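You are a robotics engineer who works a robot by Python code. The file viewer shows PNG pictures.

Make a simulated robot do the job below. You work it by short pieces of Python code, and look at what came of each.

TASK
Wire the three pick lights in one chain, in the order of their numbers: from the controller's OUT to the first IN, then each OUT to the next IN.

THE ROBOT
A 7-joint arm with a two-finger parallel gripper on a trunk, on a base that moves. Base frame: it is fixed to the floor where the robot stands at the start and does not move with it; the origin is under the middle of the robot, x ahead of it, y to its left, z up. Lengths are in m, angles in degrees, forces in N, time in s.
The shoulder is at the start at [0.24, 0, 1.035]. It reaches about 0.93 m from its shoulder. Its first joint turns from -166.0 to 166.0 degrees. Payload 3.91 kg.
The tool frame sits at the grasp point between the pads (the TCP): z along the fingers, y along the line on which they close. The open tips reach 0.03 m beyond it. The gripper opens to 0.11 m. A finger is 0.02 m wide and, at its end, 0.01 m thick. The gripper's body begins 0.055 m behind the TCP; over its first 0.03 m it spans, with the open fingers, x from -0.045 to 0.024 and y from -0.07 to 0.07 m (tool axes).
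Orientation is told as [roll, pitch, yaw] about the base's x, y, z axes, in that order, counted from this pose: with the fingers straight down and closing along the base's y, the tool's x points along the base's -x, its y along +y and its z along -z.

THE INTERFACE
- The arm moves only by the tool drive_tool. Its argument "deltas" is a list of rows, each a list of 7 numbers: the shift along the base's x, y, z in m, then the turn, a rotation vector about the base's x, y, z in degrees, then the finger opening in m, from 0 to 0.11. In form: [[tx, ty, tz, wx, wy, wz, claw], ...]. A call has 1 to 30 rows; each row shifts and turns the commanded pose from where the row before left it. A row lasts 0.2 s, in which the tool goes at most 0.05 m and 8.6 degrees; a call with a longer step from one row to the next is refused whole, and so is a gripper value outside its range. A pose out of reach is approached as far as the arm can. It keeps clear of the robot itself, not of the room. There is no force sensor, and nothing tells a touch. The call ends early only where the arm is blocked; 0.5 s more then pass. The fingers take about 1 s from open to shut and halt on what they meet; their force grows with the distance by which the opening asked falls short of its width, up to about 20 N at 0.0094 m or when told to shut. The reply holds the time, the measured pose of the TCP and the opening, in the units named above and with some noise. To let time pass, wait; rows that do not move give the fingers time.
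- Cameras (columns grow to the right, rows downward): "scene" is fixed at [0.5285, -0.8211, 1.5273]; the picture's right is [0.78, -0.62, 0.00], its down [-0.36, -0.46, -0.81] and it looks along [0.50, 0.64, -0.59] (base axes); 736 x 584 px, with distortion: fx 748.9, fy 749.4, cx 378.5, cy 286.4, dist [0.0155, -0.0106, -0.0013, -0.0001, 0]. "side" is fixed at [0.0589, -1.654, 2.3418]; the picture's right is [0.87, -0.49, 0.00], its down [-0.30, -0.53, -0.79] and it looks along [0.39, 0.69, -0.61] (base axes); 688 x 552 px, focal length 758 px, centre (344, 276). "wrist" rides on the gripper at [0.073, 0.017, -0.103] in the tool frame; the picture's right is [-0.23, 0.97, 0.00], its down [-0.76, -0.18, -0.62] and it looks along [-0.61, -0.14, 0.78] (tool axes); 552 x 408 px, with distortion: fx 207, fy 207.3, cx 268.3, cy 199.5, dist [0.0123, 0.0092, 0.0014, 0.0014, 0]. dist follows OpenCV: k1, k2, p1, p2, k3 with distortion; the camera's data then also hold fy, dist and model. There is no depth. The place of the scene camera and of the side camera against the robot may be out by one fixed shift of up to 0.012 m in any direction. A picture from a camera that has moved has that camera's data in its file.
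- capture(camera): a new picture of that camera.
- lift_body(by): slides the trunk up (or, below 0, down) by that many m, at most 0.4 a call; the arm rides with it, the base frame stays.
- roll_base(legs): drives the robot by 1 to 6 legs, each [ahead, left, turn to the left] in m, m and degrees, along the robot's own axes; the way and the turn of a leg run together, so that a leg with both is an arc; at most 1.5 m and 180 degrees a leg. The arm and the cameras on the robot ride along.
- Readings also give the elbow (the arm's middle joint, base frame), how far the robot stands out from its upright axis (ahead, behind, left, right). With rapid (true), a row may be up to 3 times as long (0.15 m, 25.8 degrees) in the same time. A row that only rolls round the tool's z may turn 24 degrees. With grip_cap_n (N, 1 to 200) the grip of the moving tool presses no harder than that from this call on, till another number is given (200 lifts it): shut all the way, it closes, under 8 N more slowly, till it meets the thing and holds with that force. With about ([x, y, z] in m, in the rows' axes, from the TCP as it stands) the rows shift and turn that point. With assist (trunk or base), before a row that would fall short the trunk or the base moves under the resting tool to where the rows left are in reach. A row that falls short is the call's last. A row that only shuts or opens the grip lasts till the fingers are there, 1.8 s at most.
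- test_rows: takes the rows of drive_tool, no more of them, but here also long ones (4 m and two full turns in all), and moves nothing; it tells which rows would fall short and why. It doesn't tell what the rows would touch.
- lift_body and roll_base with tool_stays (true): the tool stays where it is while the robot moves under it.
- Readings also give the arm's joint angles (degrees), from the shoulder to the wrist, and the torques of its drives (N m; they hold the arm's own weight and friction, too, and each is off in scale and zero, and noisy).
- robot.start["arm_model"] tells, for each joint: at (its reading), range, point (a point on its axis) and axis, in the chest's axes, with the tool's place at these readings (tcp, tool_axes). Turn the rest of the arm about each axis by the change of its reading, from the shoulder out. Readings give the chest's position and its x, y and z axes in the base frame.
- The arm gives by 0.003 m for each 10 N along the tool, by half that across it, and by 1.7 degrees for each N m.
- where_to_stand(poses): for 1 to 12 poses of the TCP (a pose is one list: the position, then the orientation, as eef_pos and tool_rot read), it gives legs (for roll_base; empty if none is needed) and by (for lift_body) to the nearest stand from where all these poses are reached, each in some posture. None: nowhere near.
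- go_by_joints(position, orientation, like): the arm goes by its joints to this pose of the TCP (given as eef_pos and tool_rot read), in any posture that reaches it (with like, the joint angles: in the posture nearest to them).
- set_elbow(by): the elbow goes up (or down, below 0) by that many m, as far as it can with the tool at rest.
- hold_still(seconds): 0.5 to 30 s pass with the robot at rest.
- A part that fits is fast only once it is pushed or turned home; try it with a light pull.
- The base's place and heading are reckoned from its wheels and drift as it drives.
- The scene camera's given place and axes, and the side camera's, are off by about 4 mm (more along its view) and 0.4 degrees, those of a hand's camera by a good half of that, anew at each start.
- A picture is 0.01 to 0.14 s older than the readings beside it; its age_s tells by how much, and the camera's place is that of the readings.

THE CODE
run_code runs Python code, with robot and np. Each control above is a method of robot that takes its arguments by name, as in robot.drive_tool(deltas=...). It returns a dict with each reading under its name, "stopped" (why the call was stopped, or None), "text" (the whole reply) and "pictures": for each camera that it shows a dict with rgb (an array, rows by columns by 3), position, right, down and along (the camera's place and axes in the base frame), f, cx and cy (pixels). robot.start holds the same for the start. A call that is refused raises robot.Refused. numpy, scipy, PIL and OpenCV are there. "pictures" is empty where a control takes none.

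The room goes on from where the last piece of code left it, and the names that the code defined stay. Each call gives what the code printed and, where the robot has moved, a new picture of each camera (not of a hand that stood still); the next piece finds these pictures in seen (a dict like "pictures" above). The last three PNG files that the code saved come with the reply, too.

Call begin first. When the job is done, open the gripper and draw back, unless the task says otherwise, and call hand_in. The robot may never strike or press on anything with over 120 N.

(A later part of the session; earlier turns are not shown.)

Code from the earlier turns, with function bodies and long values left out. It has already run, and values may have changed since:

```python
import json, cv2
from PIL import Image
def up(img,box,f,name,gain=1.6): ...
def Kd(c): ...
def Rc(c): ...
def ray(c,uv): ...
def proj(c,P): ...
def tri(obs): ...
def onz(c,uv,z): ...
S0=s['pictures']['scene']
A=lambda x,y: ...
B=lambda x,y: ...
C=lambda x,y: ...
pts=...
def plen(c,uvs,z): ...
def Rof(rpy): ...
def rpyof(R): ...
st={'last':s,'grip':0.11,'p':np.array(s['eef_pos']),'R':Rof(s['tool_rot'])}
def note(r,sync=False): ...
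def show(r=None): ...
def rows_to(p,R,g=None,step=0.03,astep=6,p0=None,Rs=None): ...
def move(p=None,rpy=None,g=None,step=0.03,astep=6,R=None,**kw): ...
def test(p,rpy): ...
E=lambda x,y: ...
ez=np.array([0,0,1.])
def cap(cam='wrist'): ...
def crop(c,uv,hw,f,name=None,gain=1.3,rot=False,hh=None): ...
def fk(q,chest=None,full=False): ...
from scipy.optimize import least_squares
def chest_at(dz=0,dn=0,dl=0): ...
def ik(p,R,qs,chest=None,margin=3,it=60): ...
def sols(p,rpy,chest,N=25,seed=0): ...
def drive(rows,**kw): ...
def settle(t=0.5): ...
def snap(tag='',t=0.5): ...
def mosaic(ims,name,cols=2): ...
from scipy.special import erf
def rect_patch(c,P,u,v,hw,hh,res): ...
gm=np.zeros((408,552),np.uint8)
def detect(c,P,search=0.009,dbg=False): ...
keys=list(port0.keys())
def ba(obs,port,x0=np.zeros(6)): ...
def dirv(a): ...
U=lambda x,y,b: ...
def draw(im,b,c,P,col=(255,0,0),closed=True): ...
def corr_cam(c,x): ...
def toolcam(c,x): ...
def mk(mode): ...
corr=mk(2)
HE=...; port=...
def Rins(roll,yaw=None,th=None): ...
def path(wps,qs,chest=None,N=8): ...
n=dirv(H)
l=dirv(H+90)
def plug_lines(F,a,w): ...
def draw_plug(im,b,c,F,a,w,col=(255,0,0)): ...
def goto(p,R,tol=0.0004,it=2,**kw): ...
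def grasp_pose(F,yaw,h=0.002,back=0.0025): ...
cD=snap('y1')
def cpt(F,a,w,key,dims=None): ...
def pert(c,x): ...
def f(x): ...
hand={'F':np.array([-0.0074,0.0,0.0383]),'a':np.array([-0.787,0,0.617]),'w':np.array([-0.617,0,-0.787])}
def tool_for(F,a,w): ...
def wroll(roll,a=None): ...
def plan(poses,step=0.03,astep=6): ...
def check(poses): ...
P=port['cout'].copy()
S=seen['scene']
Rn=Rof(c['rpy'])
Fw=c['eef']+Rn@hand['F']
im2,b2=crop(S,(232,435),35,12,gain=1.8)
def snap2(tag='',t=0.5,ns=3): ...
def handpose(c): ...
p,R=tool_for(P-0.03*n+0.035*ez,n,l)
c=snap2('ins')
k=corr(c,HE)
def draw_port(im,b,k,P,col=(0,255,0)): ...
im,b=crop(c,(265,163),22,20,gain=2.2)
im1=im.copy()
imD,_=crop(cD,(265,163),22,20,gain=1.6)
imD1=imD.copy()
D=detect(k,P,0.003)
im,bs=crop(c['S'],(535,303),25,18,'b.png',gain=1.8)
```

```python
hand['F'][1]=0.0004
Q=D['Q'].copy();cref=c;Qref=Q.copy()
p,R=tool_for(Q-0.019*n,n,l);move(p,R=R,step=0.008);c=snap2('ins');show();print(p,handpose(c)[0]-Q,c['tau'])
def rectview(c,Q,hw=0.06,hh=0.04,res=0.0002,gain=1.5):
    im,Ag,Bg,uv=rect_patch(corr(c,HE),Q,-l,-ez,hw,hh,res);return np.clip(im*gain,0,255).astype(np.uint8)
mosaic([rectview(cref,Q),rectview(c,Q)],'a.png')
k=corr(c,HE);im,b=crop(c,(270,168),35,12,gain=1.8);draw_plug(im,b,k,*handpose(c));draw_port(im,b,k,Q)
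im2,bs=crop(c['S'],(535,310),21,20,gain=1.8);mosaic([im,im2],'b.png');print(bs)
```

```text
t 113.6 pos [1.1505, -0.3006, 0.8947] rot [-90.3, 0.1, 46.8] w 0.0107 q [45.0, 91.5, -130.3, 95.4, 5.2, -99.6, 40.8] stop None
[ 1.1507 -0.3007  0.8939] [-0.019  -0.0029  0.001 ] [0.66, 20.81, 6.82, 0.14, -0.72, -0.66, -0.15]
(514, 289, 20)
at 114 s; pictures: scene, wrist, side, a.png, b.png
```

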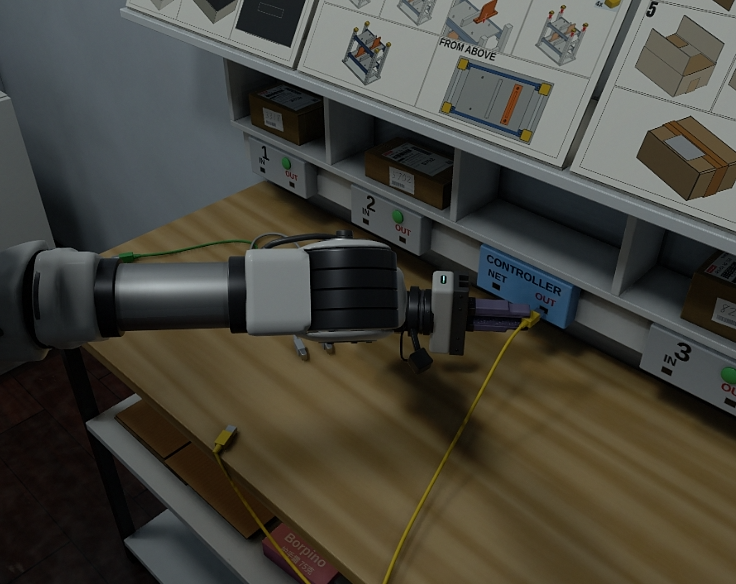

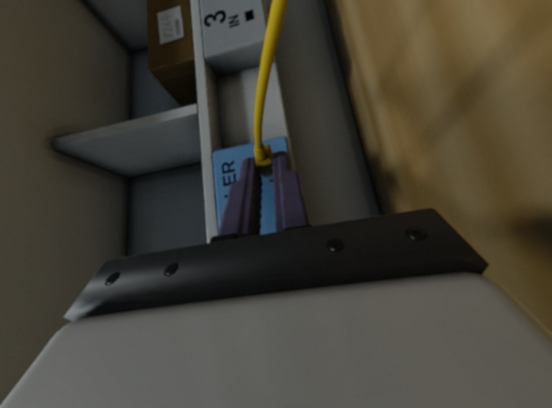

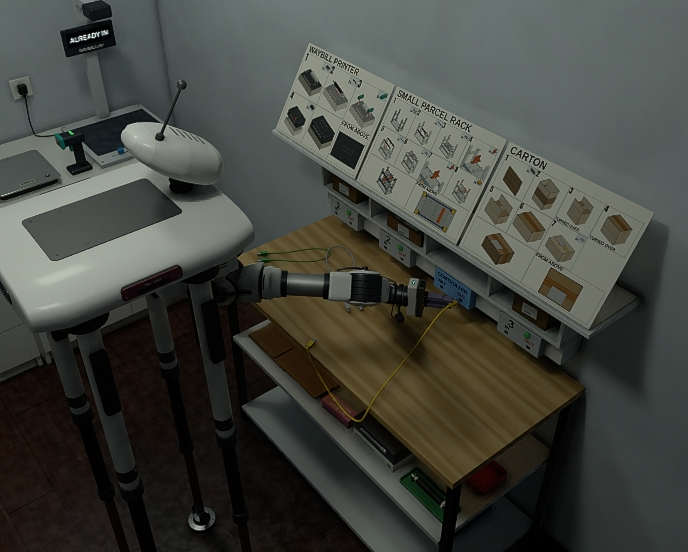

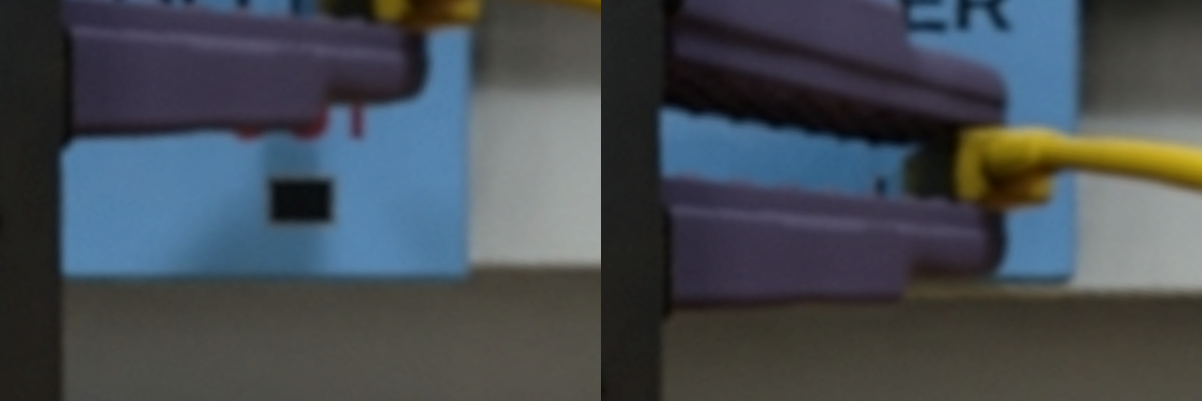

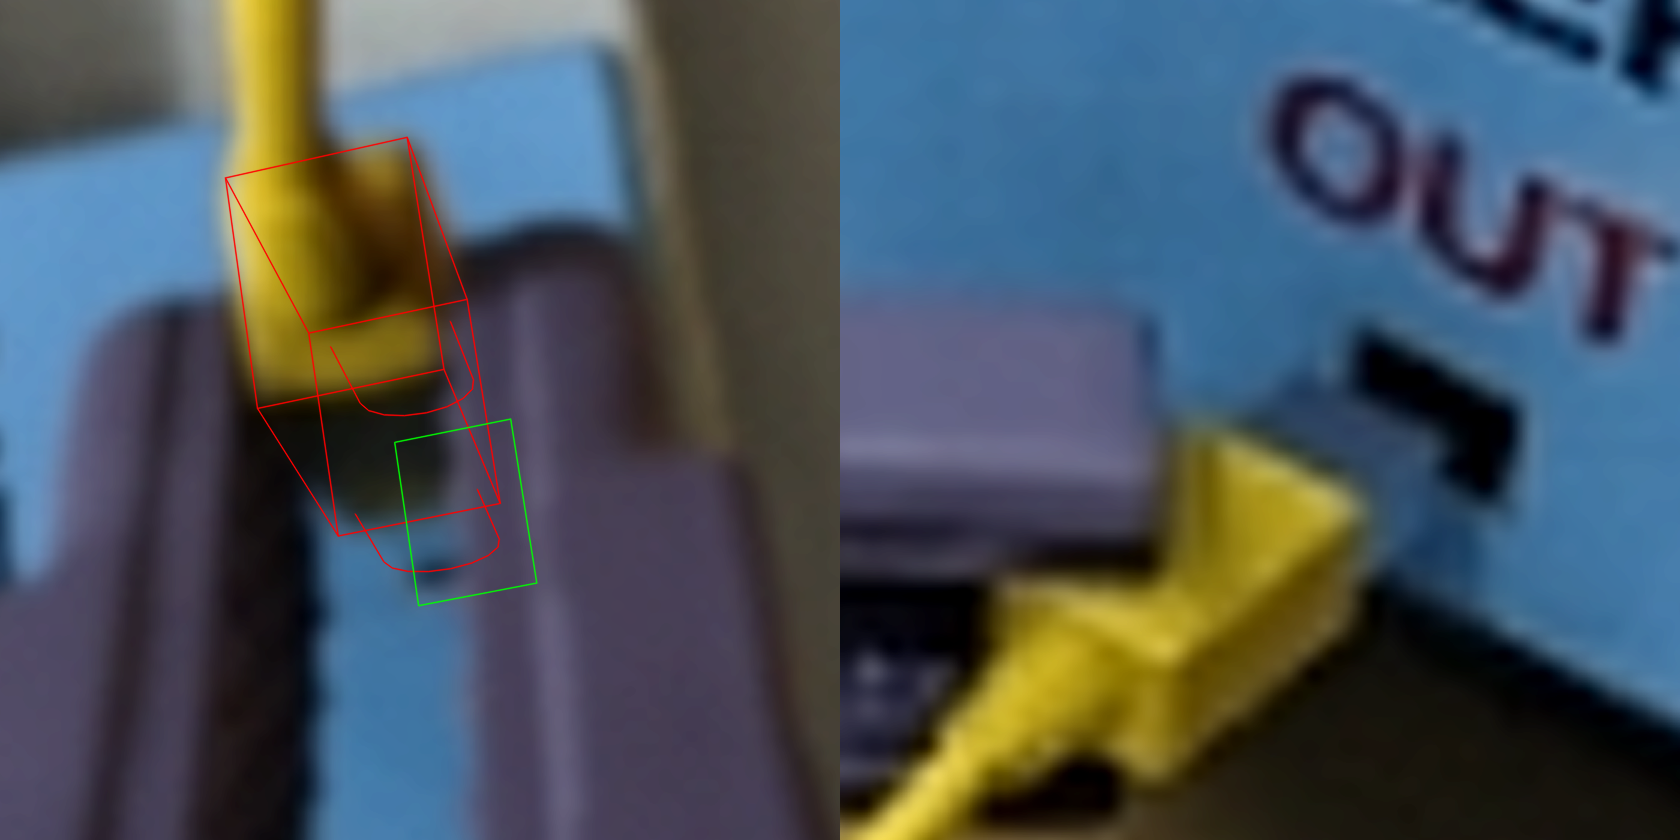

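```python
def detect(c,P,search=0.009,mask=None,lim=(550,406)):
    d=np.linalg.norm(P-c['position'])
    if (P-c['position'])@c['along']<0.05: return None
    im,Ag,Bg,uv=rect_patch(c,P,-l,-ez,0.025,0.025,0.0004)
    g=im.astype(float)[...,2]*0.6+im.astype(float)[...,1]*0.4
    sm=cv2.blur(g,(25,19));m=(np.abs(Ag)<search)&(np.abs(Bg)<search)
    i=np.argmin(np.where(m,sm,1e9));a0,b0=Ag.flat[i],Bg.flat[i]
    w=(np.abs(Ag-a0)<0.0105)&(np.abs(Bg-b0)<0.008)
    a,b,y=Ag[w]*1e3,Bg[w]*1e3,g[w]
    def f(x):
        bx=lambda t,h,s_:0.5*(erf((t+h)/s_)-erf((t-h)/s_))
        return (x[6]+x[8]*(a-x[0])+x[9]*(b-x[1]))*(1-x[7]*bx(a-x[0],x[2],x[4])*bx(b-x[1],x[3],x[5]))-y
    o=least_squares(f,[a0*1e3,b0*1e3,6.5,4.7,1,1,y.max(),0.9,0,0])
    x=o.x;Q=P-l*x[0]*1e-3-ez*x[1]*1e-3
    return dict(uv=proj(c,Q),x=x,rms=np.sqrt(np.mean(o.fun**2))/x[6],im=im,d=d,Q=Q)
suv={}
for k_ in keys[:-1]:
    o_,v_=ray(S0,pts[k_][0]);Pp=o_+v_*((port[k_]-o_)@n)/(v_@n)
    D_=detect(S0,Pp,0.003);suv[k_]=D_['uv'];print(k_,D_['uv'],D_['x'][2:4])
def f(x):
    k=corr_cam(S0,x);res=[]
    for k_,u in suv.items(): res+=list((proj(k,port[k_])-u)/0.5)
    res+=list((proj(k,[0.8246,-0.1204,0.796]-dirv(126.7)*0.011)-np.array([246.8,399.8]))/1.5)
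    return res+list(x[:3]/0.012)+list(x[3:]/np.radians(0.5))
o=least_squares(f,np.zeros(6),x_scale=1e-3);SX=o.x;print(SX[:3]*1e3,np.degrees(SX[3:]),np.round(o.fun,1))
def scam(S,key=None):
    k=corr_cam(S,SX)
    if key is not None:
        du=suv[key]-proj(k,port[key]);k['cx']=k['cx']+du[0];k['cy']=k['cy']+du[1]
    return k
ks=scam(c['S'],'cout')
rel=np.array([-0.019,0.0014,0.0018])
im,bs=crop(c['S'],(535,313),17,26,gain=1.8);im2=im.copy()
draw_plug(im,bs,ks,port['cout']+rel[0]*n+rel[1]*l+rel[2]*ez,n,l);draw_port(im,bs,ks,port['cout']);mosaic([im2,im],'a.png');print(bs)
```

```text
1in [262.1704 169.4733] [6.4182 4.4791]
1out [291.5038 184.13  ] [6.4062 4.506 ]
2in [365.3798 221.0121] [6.5477 4.4802]
2out [402.0388 239.2614] [6.7196 4.5033]
net [495.666 285.854] [6.4622 4.4263]
cout [543.0821 309.4385] [6.4454 4.4437]
3in [666.2406 370.5868] [6.4589 4.4214]
[-9.7445 -0.9142 -3.1683] [-0.3261  0.0174 -0.3399] [-0.1  0.2  0.1 -0.1  0.4  0.   0.3 -0.4  0.   0.5  0.1  0.1 -0.3 -0.6 -1.5  1.  -0.8 -0.1 -0.3 -0.7  0.  -0.7]
(518, 296, 26)
at 114 s; pictures: a.png
```

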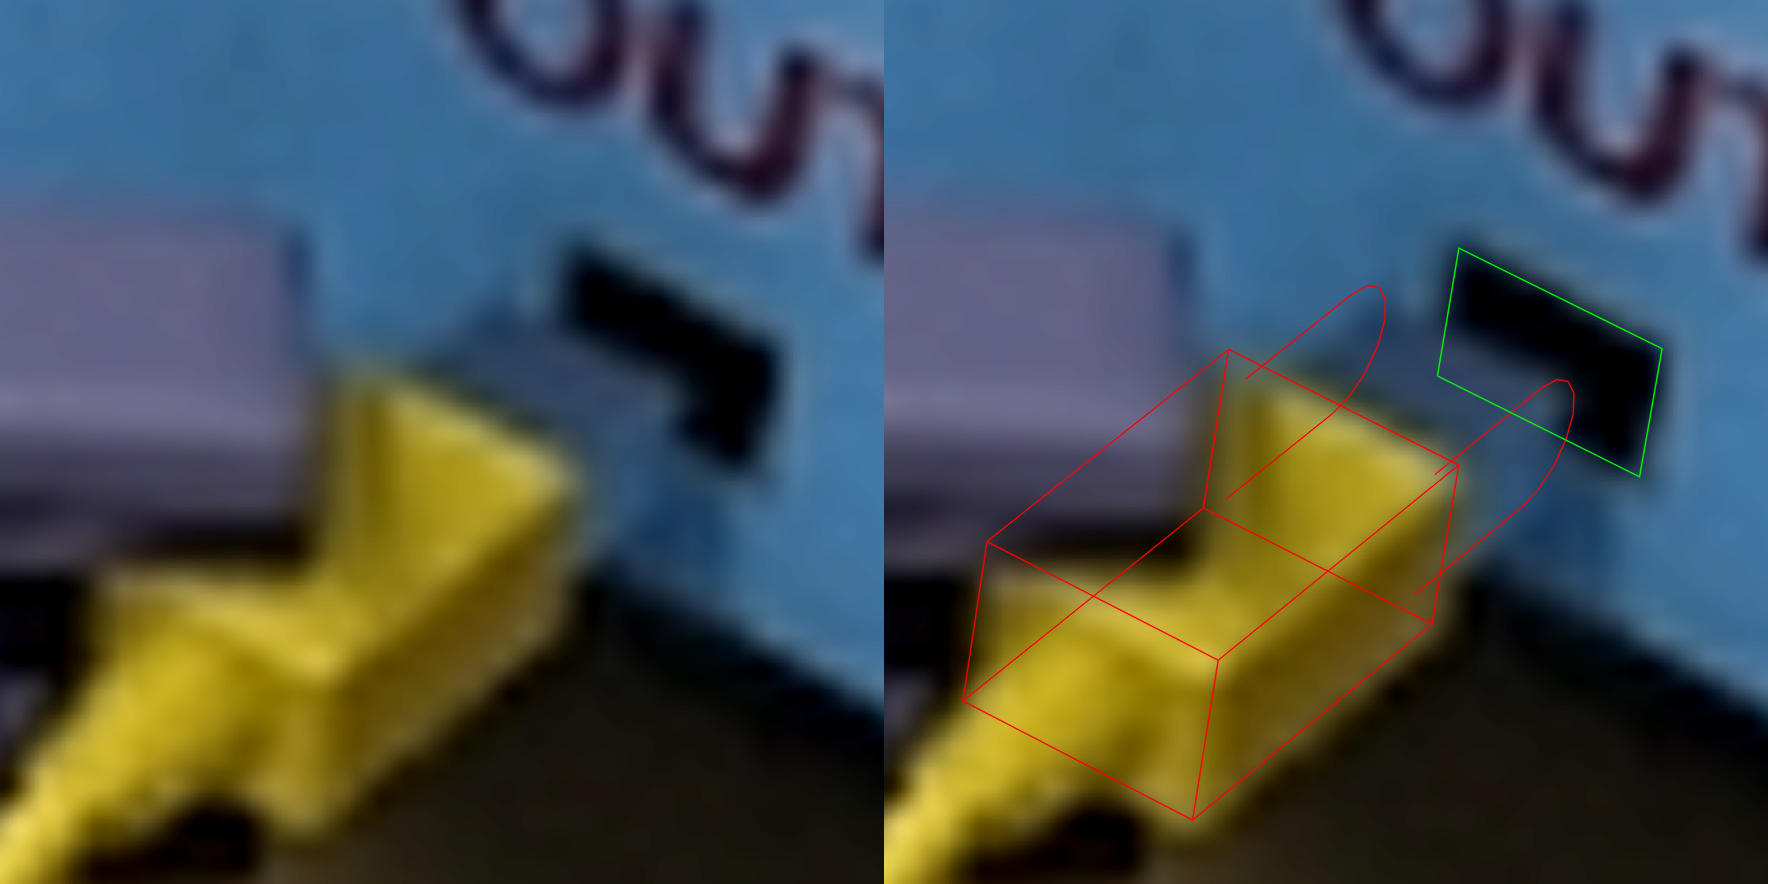

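```python
def nlz(v): return np.array([v@n,v@l,v[2]])
def step(dn=0,dl=0,dz=0,st_=0.002):
    move(st['p']+(dn*n+dl*l+dz*ez)*1e-3,step=st_);c=snap2('ins')
    print('cmd',nlz(st['p']-p_ref)*1e3,'meas',nlz(c['eef']-p_ref)*1e3,c['rpy'],c['tau'],st['last']['gripper_width']);return c
def look(cs,key,rels,name='a.png',w=None,hw=17,f=16):
    ims=[];w=l if w is None else w
    for c,rel in zip(cs,rels):
        ks=scam(c['S'],key);im,bs=crop(c['S'],proj(ks,port[key]-0.012*n),hw,f,gain=1.8)
        if rel is not None: draw_plug(im,bs,ks,port[key]+(rel[0]*n+rel[1]*l+rel[2]*ez)*1e-3,n,w)
        ims.append(im)
    for c in cs: ims.append(crop(c,(268,168),hw*2,f//2,gain=1.8)[0])
    mosaic(ims,name,len(cs))
p_ref=tool_for(Q,n,l)[0]
ca=step(3,-1.1,-1.5);cb=step(2.5);cc_=step(2.5)
look([ca,cb,cc_],'cout',[(-16,0,0),(-13.5,0,0),(-11,0,0)])
```

```text
cmd [-16.   -1.1  -1.5] meas [-16.8975  -0.5779  -0.7569] [-90.3   0.1  46.8] [0.83, 20.93, 6.83, -0.09, -0.72, -0.64, -0.17] 0.0107
cmd [-13.5  -1.1  -1.5] meas [-14.061    0.0961  -1.6569] [-90.3   0.1  46.8] [0.83, 21.03, 6.89, -0.07, -0.73, -0.63, -0.16] 0.0107
cmd [-11.   -1.1  -1.5] meas [-11.1798  -0.2488  -0.5569] [-90.6  -0.1  46.7] [-0.17, 19.24, 6.74, 0.29, -0.6, -0.07, -0.18] 0.0107
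at 117 s; pictures: scene, wrist, side, a.png
```

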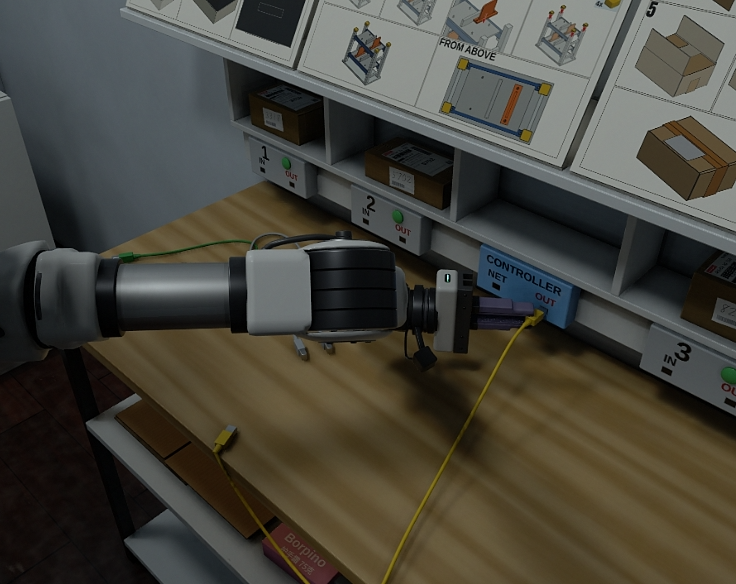

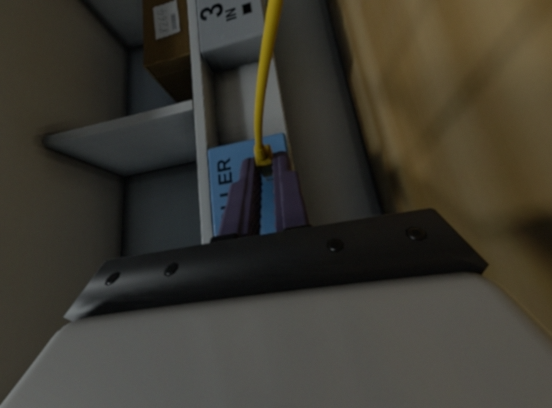

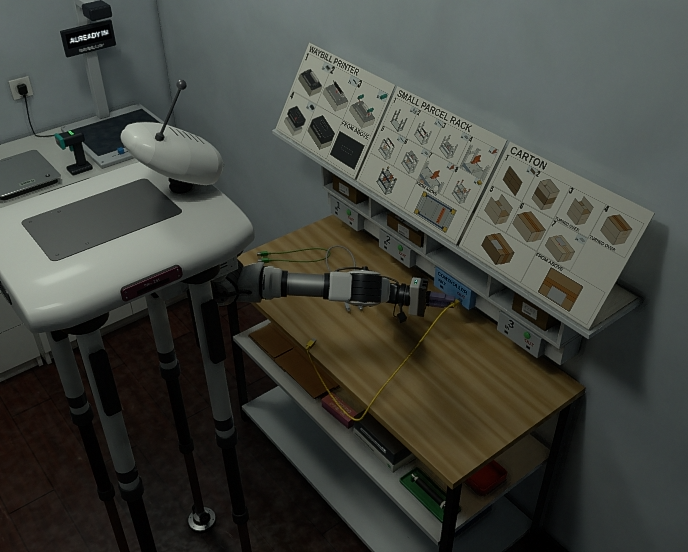

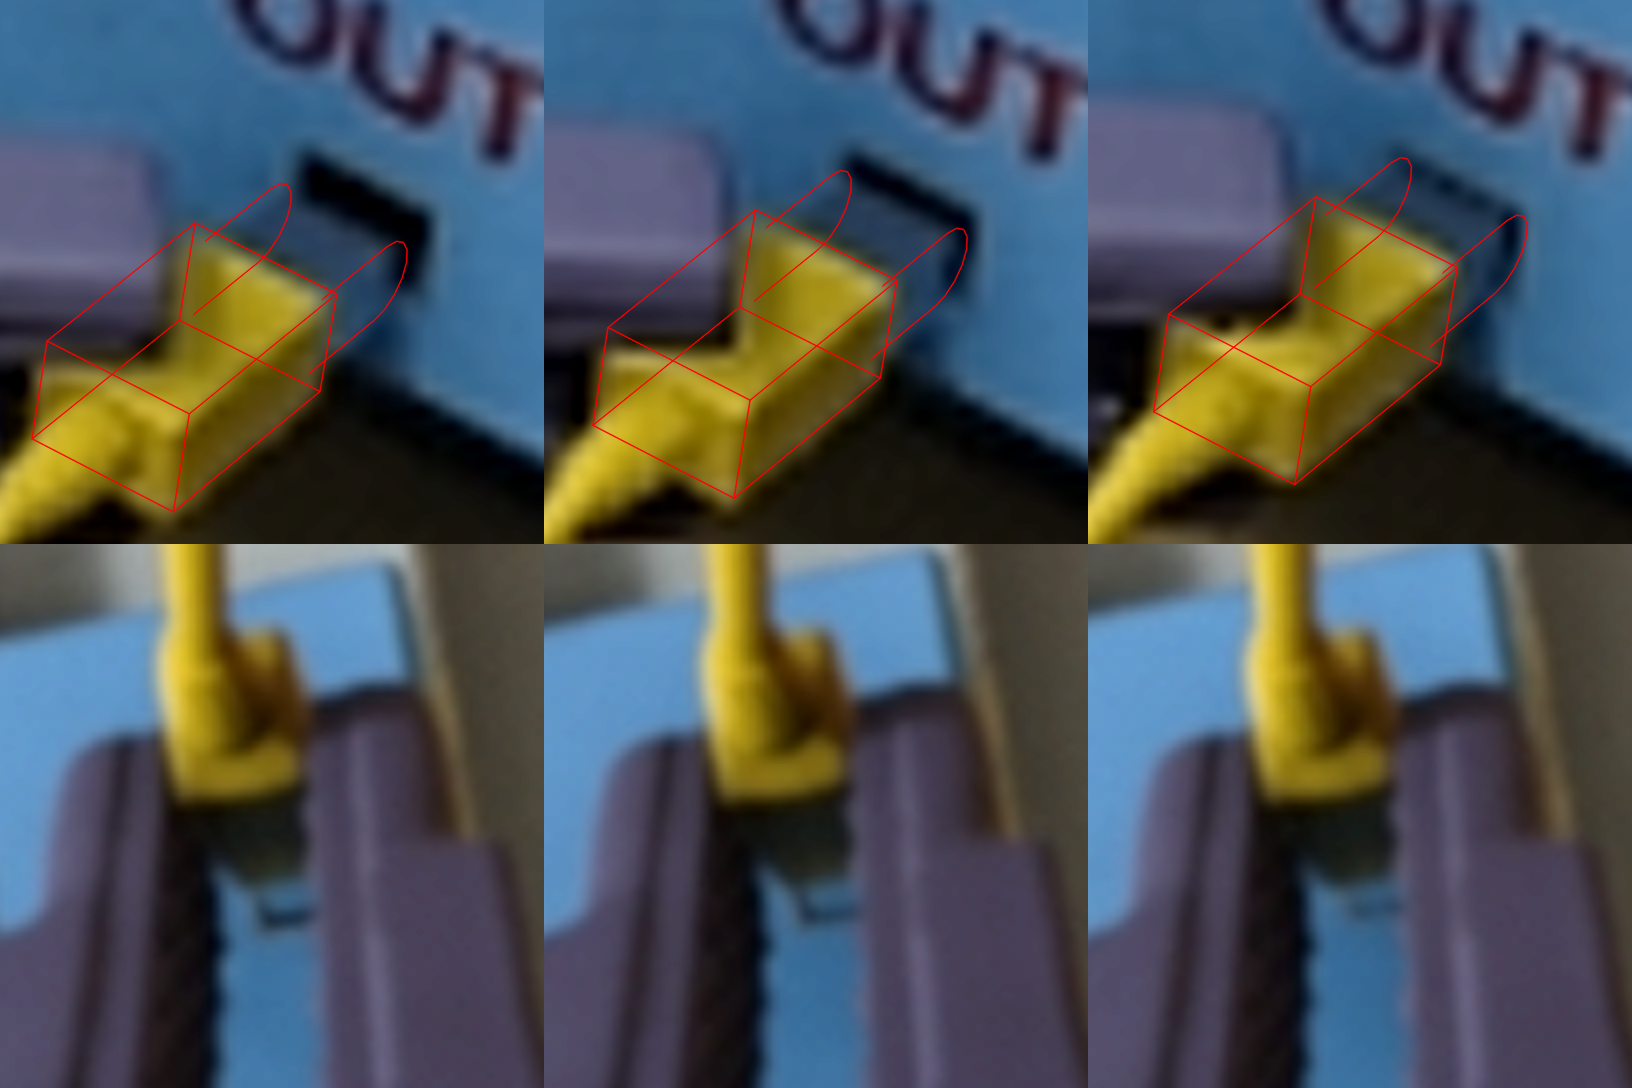

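```python
def force(c,c0):
    p,R,J,ax=fk(c['q'],full=True);pt=p+R@hand['F']
    Jv=np.cross(ax,pt-J);W=np.array([0.3,0.5,0.3,0.4,0.06,0.05,0.04])
    dt=np.array(c['tau'])-np.array(c0['tau'])
    Fv=np.linalg.lstsq(Jv/W[:,None],dt/W,rcond=None)[0]
    return nlz(Fv)   # force that the hand exerts
print(force(cb,ca),force(cc_,cb))
cd=step(2);print(force(cd,cb))
look([cb,cc_,cd],'cout',[(-13.5,0,0),(-11,0,0),(-9,0,0)])
```

```text
[ 0.1023 -0.0206  0.021 ] [ 0.8492  1.1687 -1.949 ]
cmd [-9.  -1.1 -1.5] meas [-10.6857  -0.3253  -0.1569] [-90.3   0.1  46.5] [-0.33, 20.34, 7.08, 0.04, -0.92, -0.07, -0.17] 0.0107
[ 2.1168  0.9624 -0.9344]
at 119 s; pictures: scene, wrist, side, a.png
```

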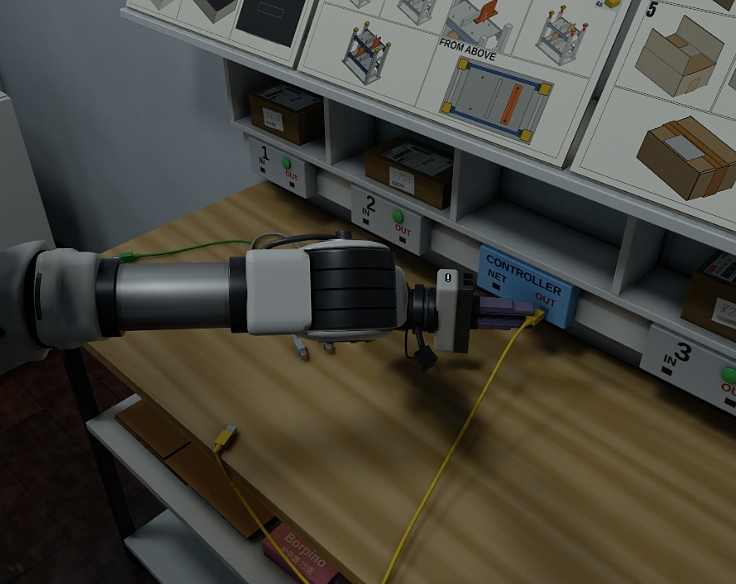

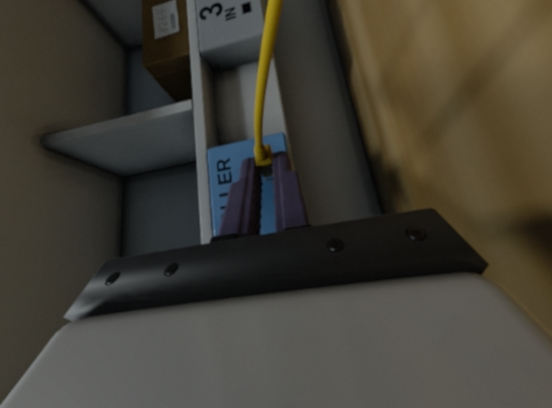

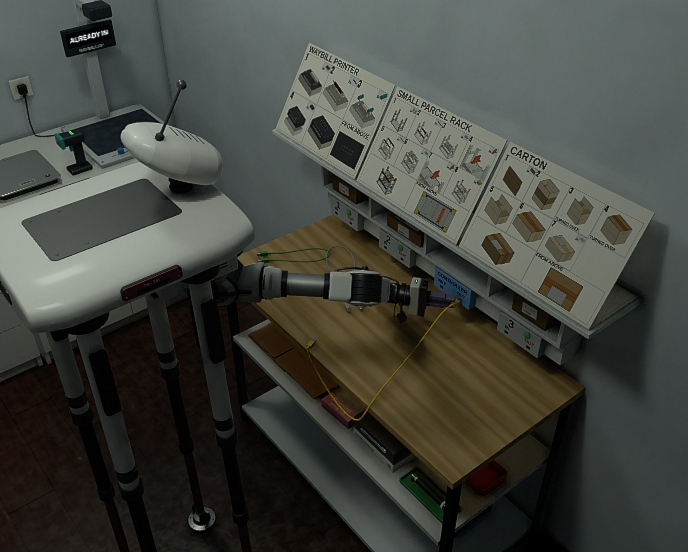

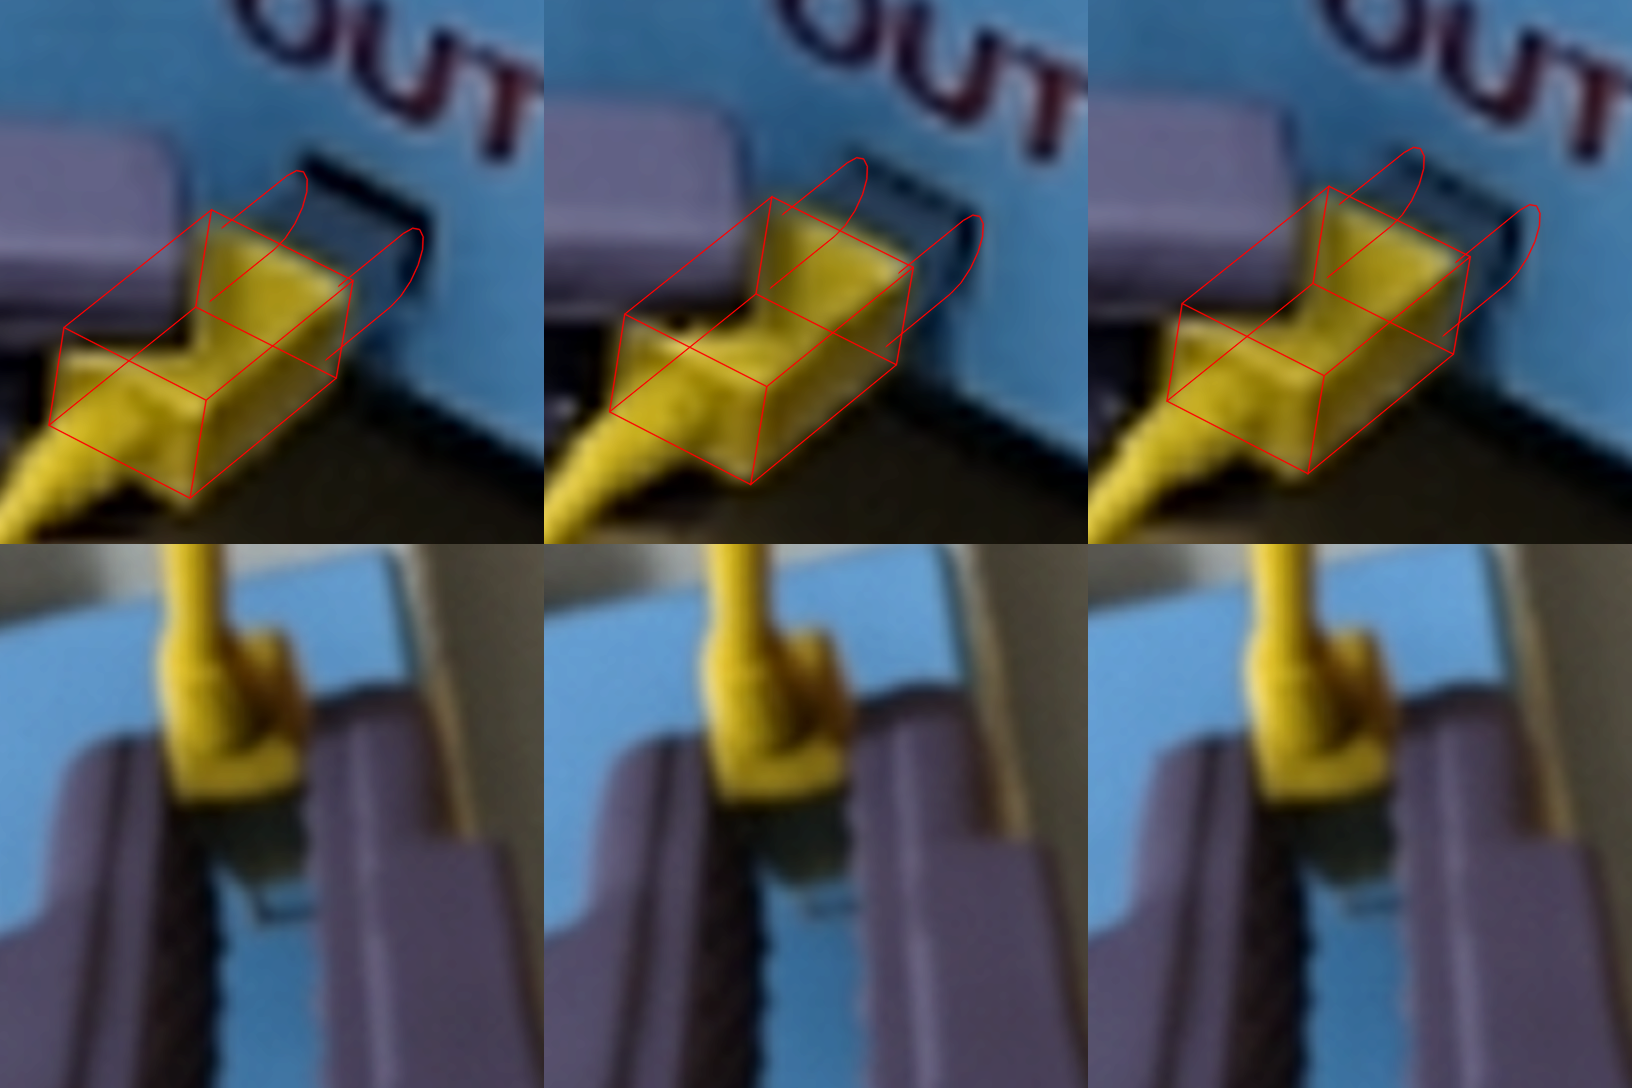

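```python
ce=step(1.5,-0.2,0.6);print(force(ce,cb))
cf=step(2);print(force(cf,cb))
look([cd,ce,cf],'cout',[(-9,0,0),(-7.5,0,0),(-5.5,0,0)])
```

```text
cmd [-7.5 -1.3 -0.9] meas [-7.5986  0.0064 -0.2569] [-90.3   0.   46.7] [-0.29, 20.37, 6.96, -0.28, -0.9, -0.07, -0.2] 0.0107
[ 2.3318  0.6401 -1.0052]
cmd [-5.5 -1.3 -0.9] meas [-7.8434 -1.5748 -0.7569] [-90.4   0.   46.7] [-0.42, 20.7, 7.17, -0.32, -1.02, 0.01, -0.2] 0.0107
[ 3.1049  0.607  -0.8212]
at 120 s; pictures: scene, wrist, side, a.png
```

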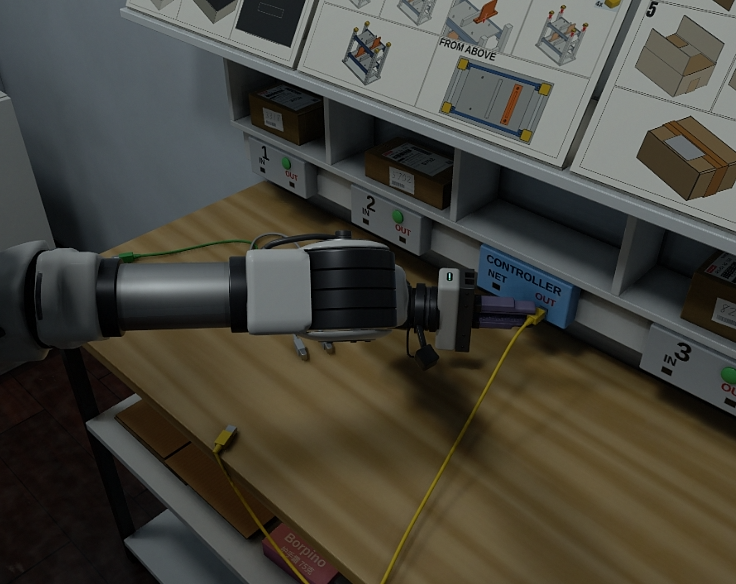

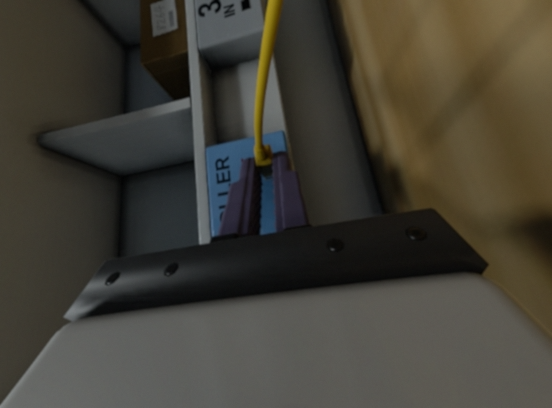

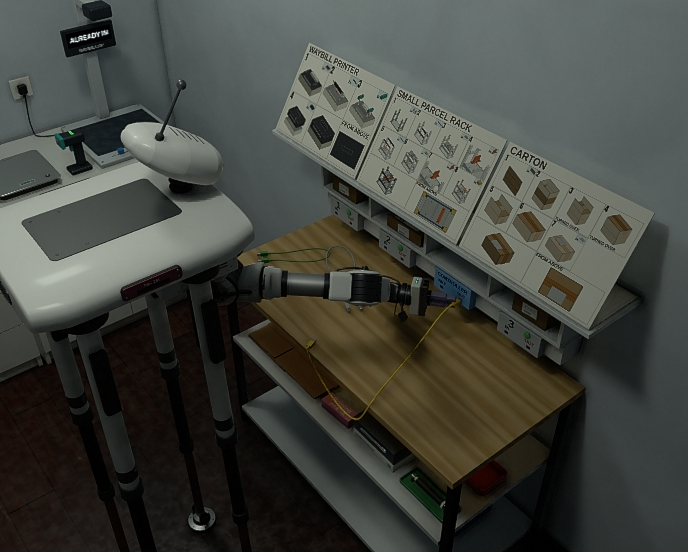

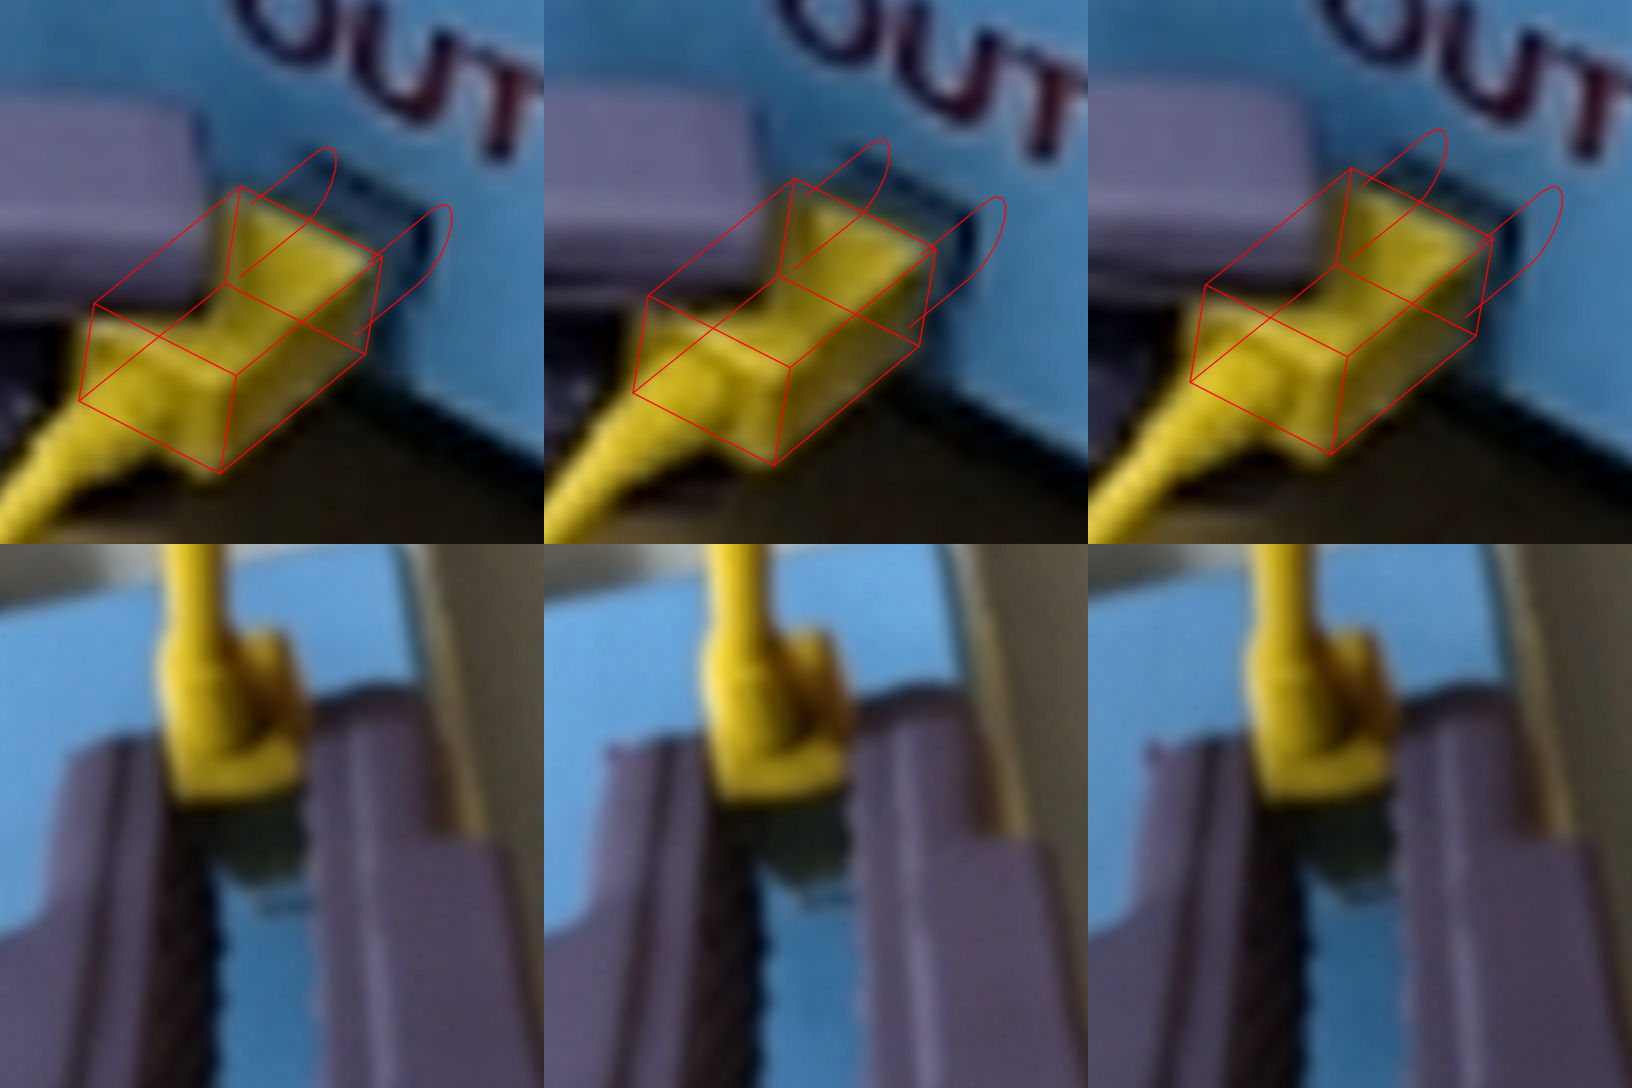

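```python
cs=[]
for i in range(5):
    x=step(2);Fv=force(x,cb);print('   F',Fv);cs.append(x)
    if Fv[0]>9: break
look(cs[-3:],'cout',[(0,0,0)]*3)
```

```text
cmd [-3.5 -1.3 -0.9] meas [-6.1692  0.0887 -0.4569] [-90.4   0.1  46.4] [-0.54, 21.36, 7.65, -0.86, -1.31, 0.29, -0.2] 0.0107
   F [ 5.8435 -0.134  -0.6278]
cmd [-1.5 -1.3 -0.9] meas [-4.8915  0.498  -0.0569] [-90.4   0.1  46.2] [-1.05, 22.27, 8.0, -1.17, -1.65, 0.67, -0.19] 0.0107
   F [ 8.7889 -0.4547 -0.5092]
cmd [ 0.5 -1.3 -0.9] meas [-2.1857 -0.3256 -0.4569] [-90.4   0.1  46.3] [-0.87, 22.1, 7.78, -1.1, -1.45, 0.5, -0.18] 0.0107
   F [ 7.4348 -0.3858 -0.6569]
cmd [ 2.5 -1.3 -0.9] meas [-0.5446 -1.4904  0.0431] [-90.4   0.1  46.2] [-1.3, 22.03, 7.98, -0.89, -1.56, 0.52, -0.17] 0.0107
   F [ 7.2803  0.3339 -0.3603]
cmd [ 4.5 -1.3 -0.9] meas [-0.0199 -1.3693  0.0431] [-90.4   0.3  46.1] [-1.52, 23.14, 8.55, -1.56, -1.9, 0.93, -0.16] 0.0107
   F [10.9442 -0.6821 -0.2733]
at 126 s; pictures: scene, wrist, side, a.png
```

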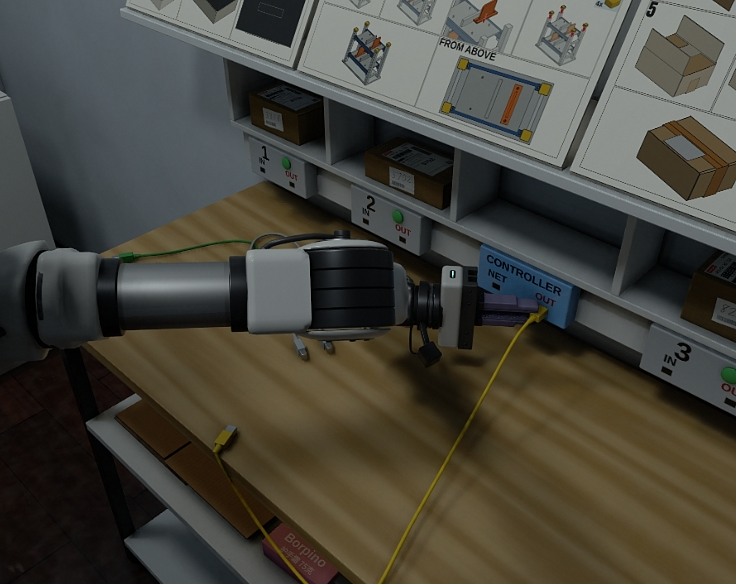

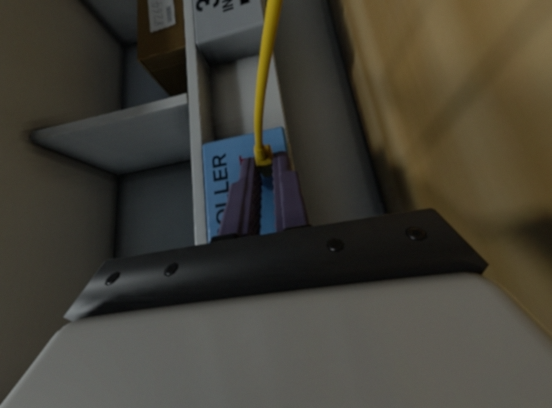

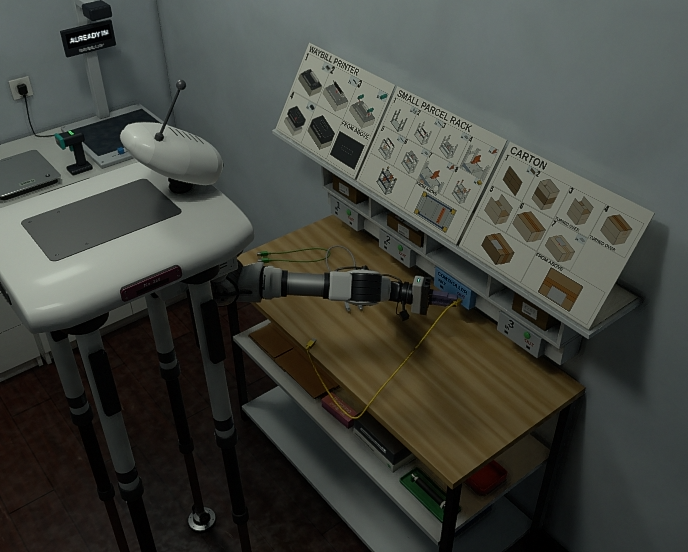

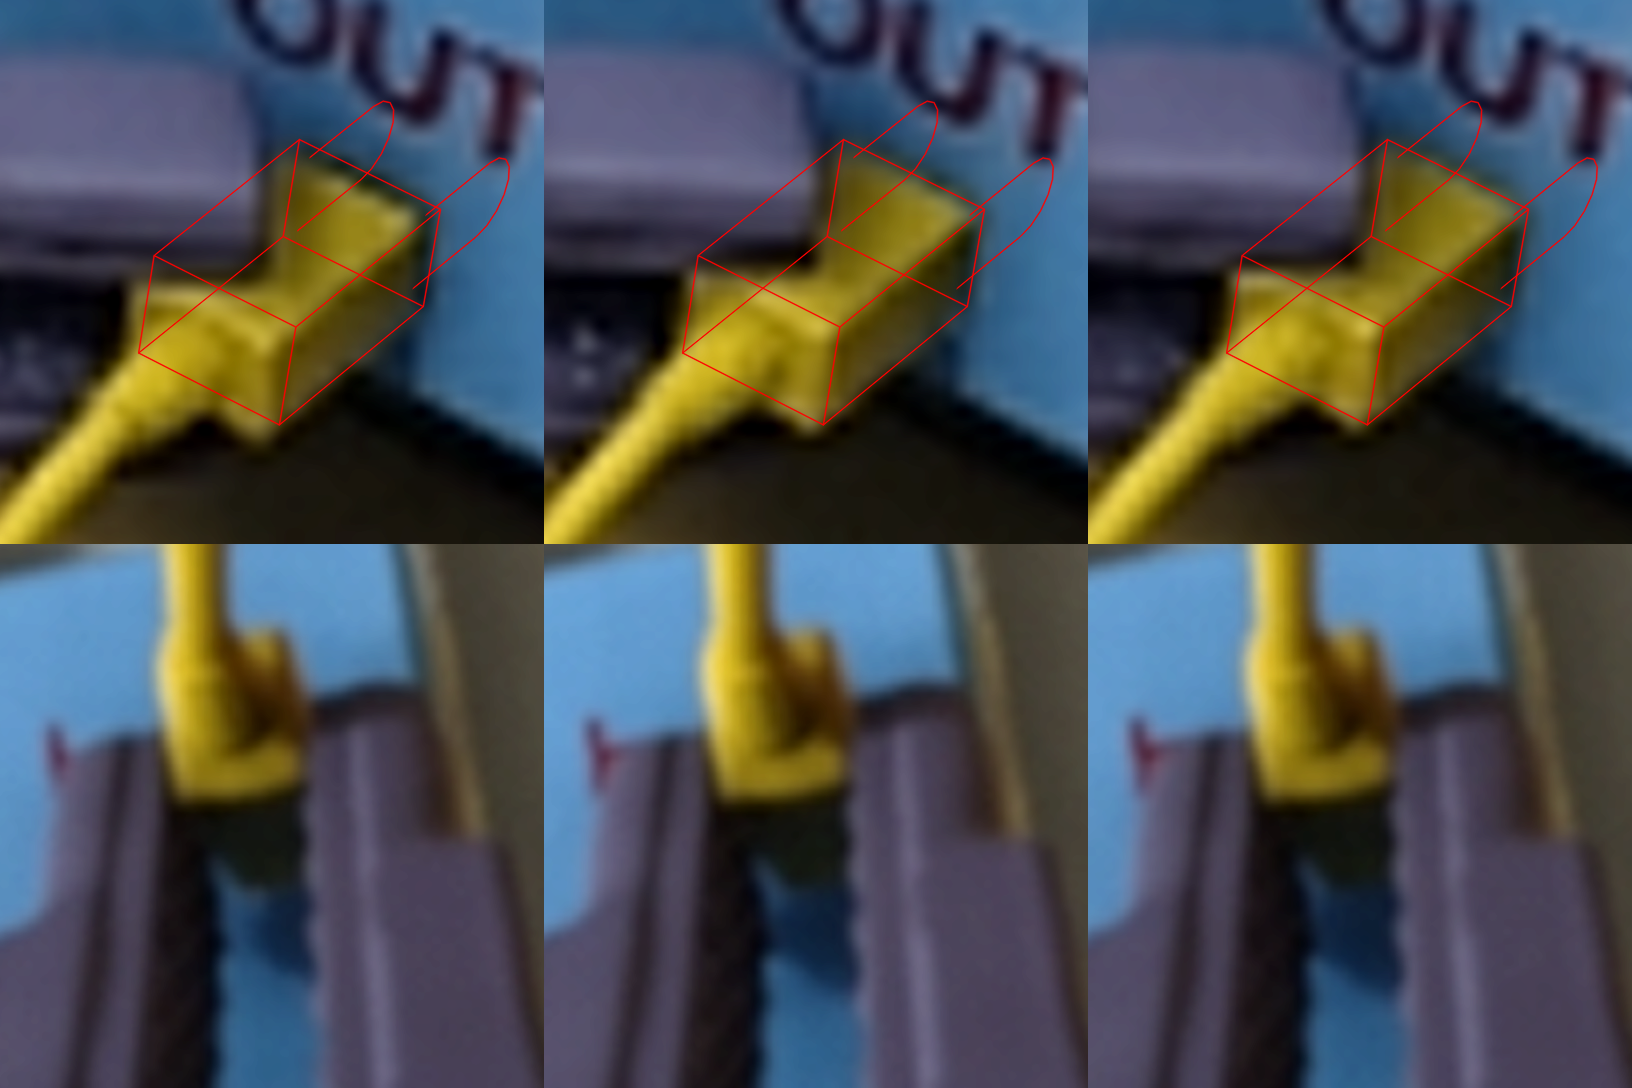

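```python
def shift(cA,cB,box):
    x0,y0,x1,y1=box
    a=cA[y0:y1,x0:x1].astype(np.float32);b=cB[y0:y1,x0:x1].astype(np.float32)
    g=lambda im:cv2.GaussianBlur(im.mean(axis=2),(0,0),0.8)
    M=np.eye(2,3,dtype=np.float32)
    _,M=cv2.findTransformECC(g(a),g(b),M,cv2.MOTION_TRANSLATION,(3,100,1e-6),None,1);return M[:,2]
x1=step(2);print('   F',force(x1,cb))
x2=step(-6);print('   F',force(x2,cb))
x3=step(-2.5);print('   F',force(x3,cb))
box=(470,295,522,335)
for x in (cs[-3],cs[-2],x1,x2,x3): print(shift(cs[-1]['S']['rgb'],x['S']['rgb'],box))
look([x1,x2,x3],'cout',[(0,0,0)]*3)
```

```text
cmd [ 6.5 -1.3 -0.9] meas [ 1.3049  0.6519 -0.9569] [-90.5   0.1  45.9] [-2.3, 24.03, 9.21, -2.12, -2.37, 1.47, -0.17] 0.0107
   F [14.9757 -0.9869 -0.164 ]
cmd [ 0.5 -1.3 -0.9] meas [ 0.932   0.2036 -0.8569] [-90.2   0.1  46.6] [0.07, 20.96, 6.9, -0.43, -0.89, -0.15, -0.16] 0.0107
   F [ 2.5169  0.0084 -0.7652]
cmd [-2.  -1.3 -0.9] meas [-0.8716 -1.6422 -0.1569] [-90.2   0.3  47. ] [1.19, 19.76, 6.03, 0.31, -0.32, -0.9, -0.16] 0.0107
   F [-2.9212  0.4212 -0.6682]
[-0.6728  0.7177]
[-0.2174  0.2006]
[-0.0649 -0.0731]
[0.1867 0.2817]
[0.2686 0.4238]
at 129 s; pictures: scene, wrist, side, a.png
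```

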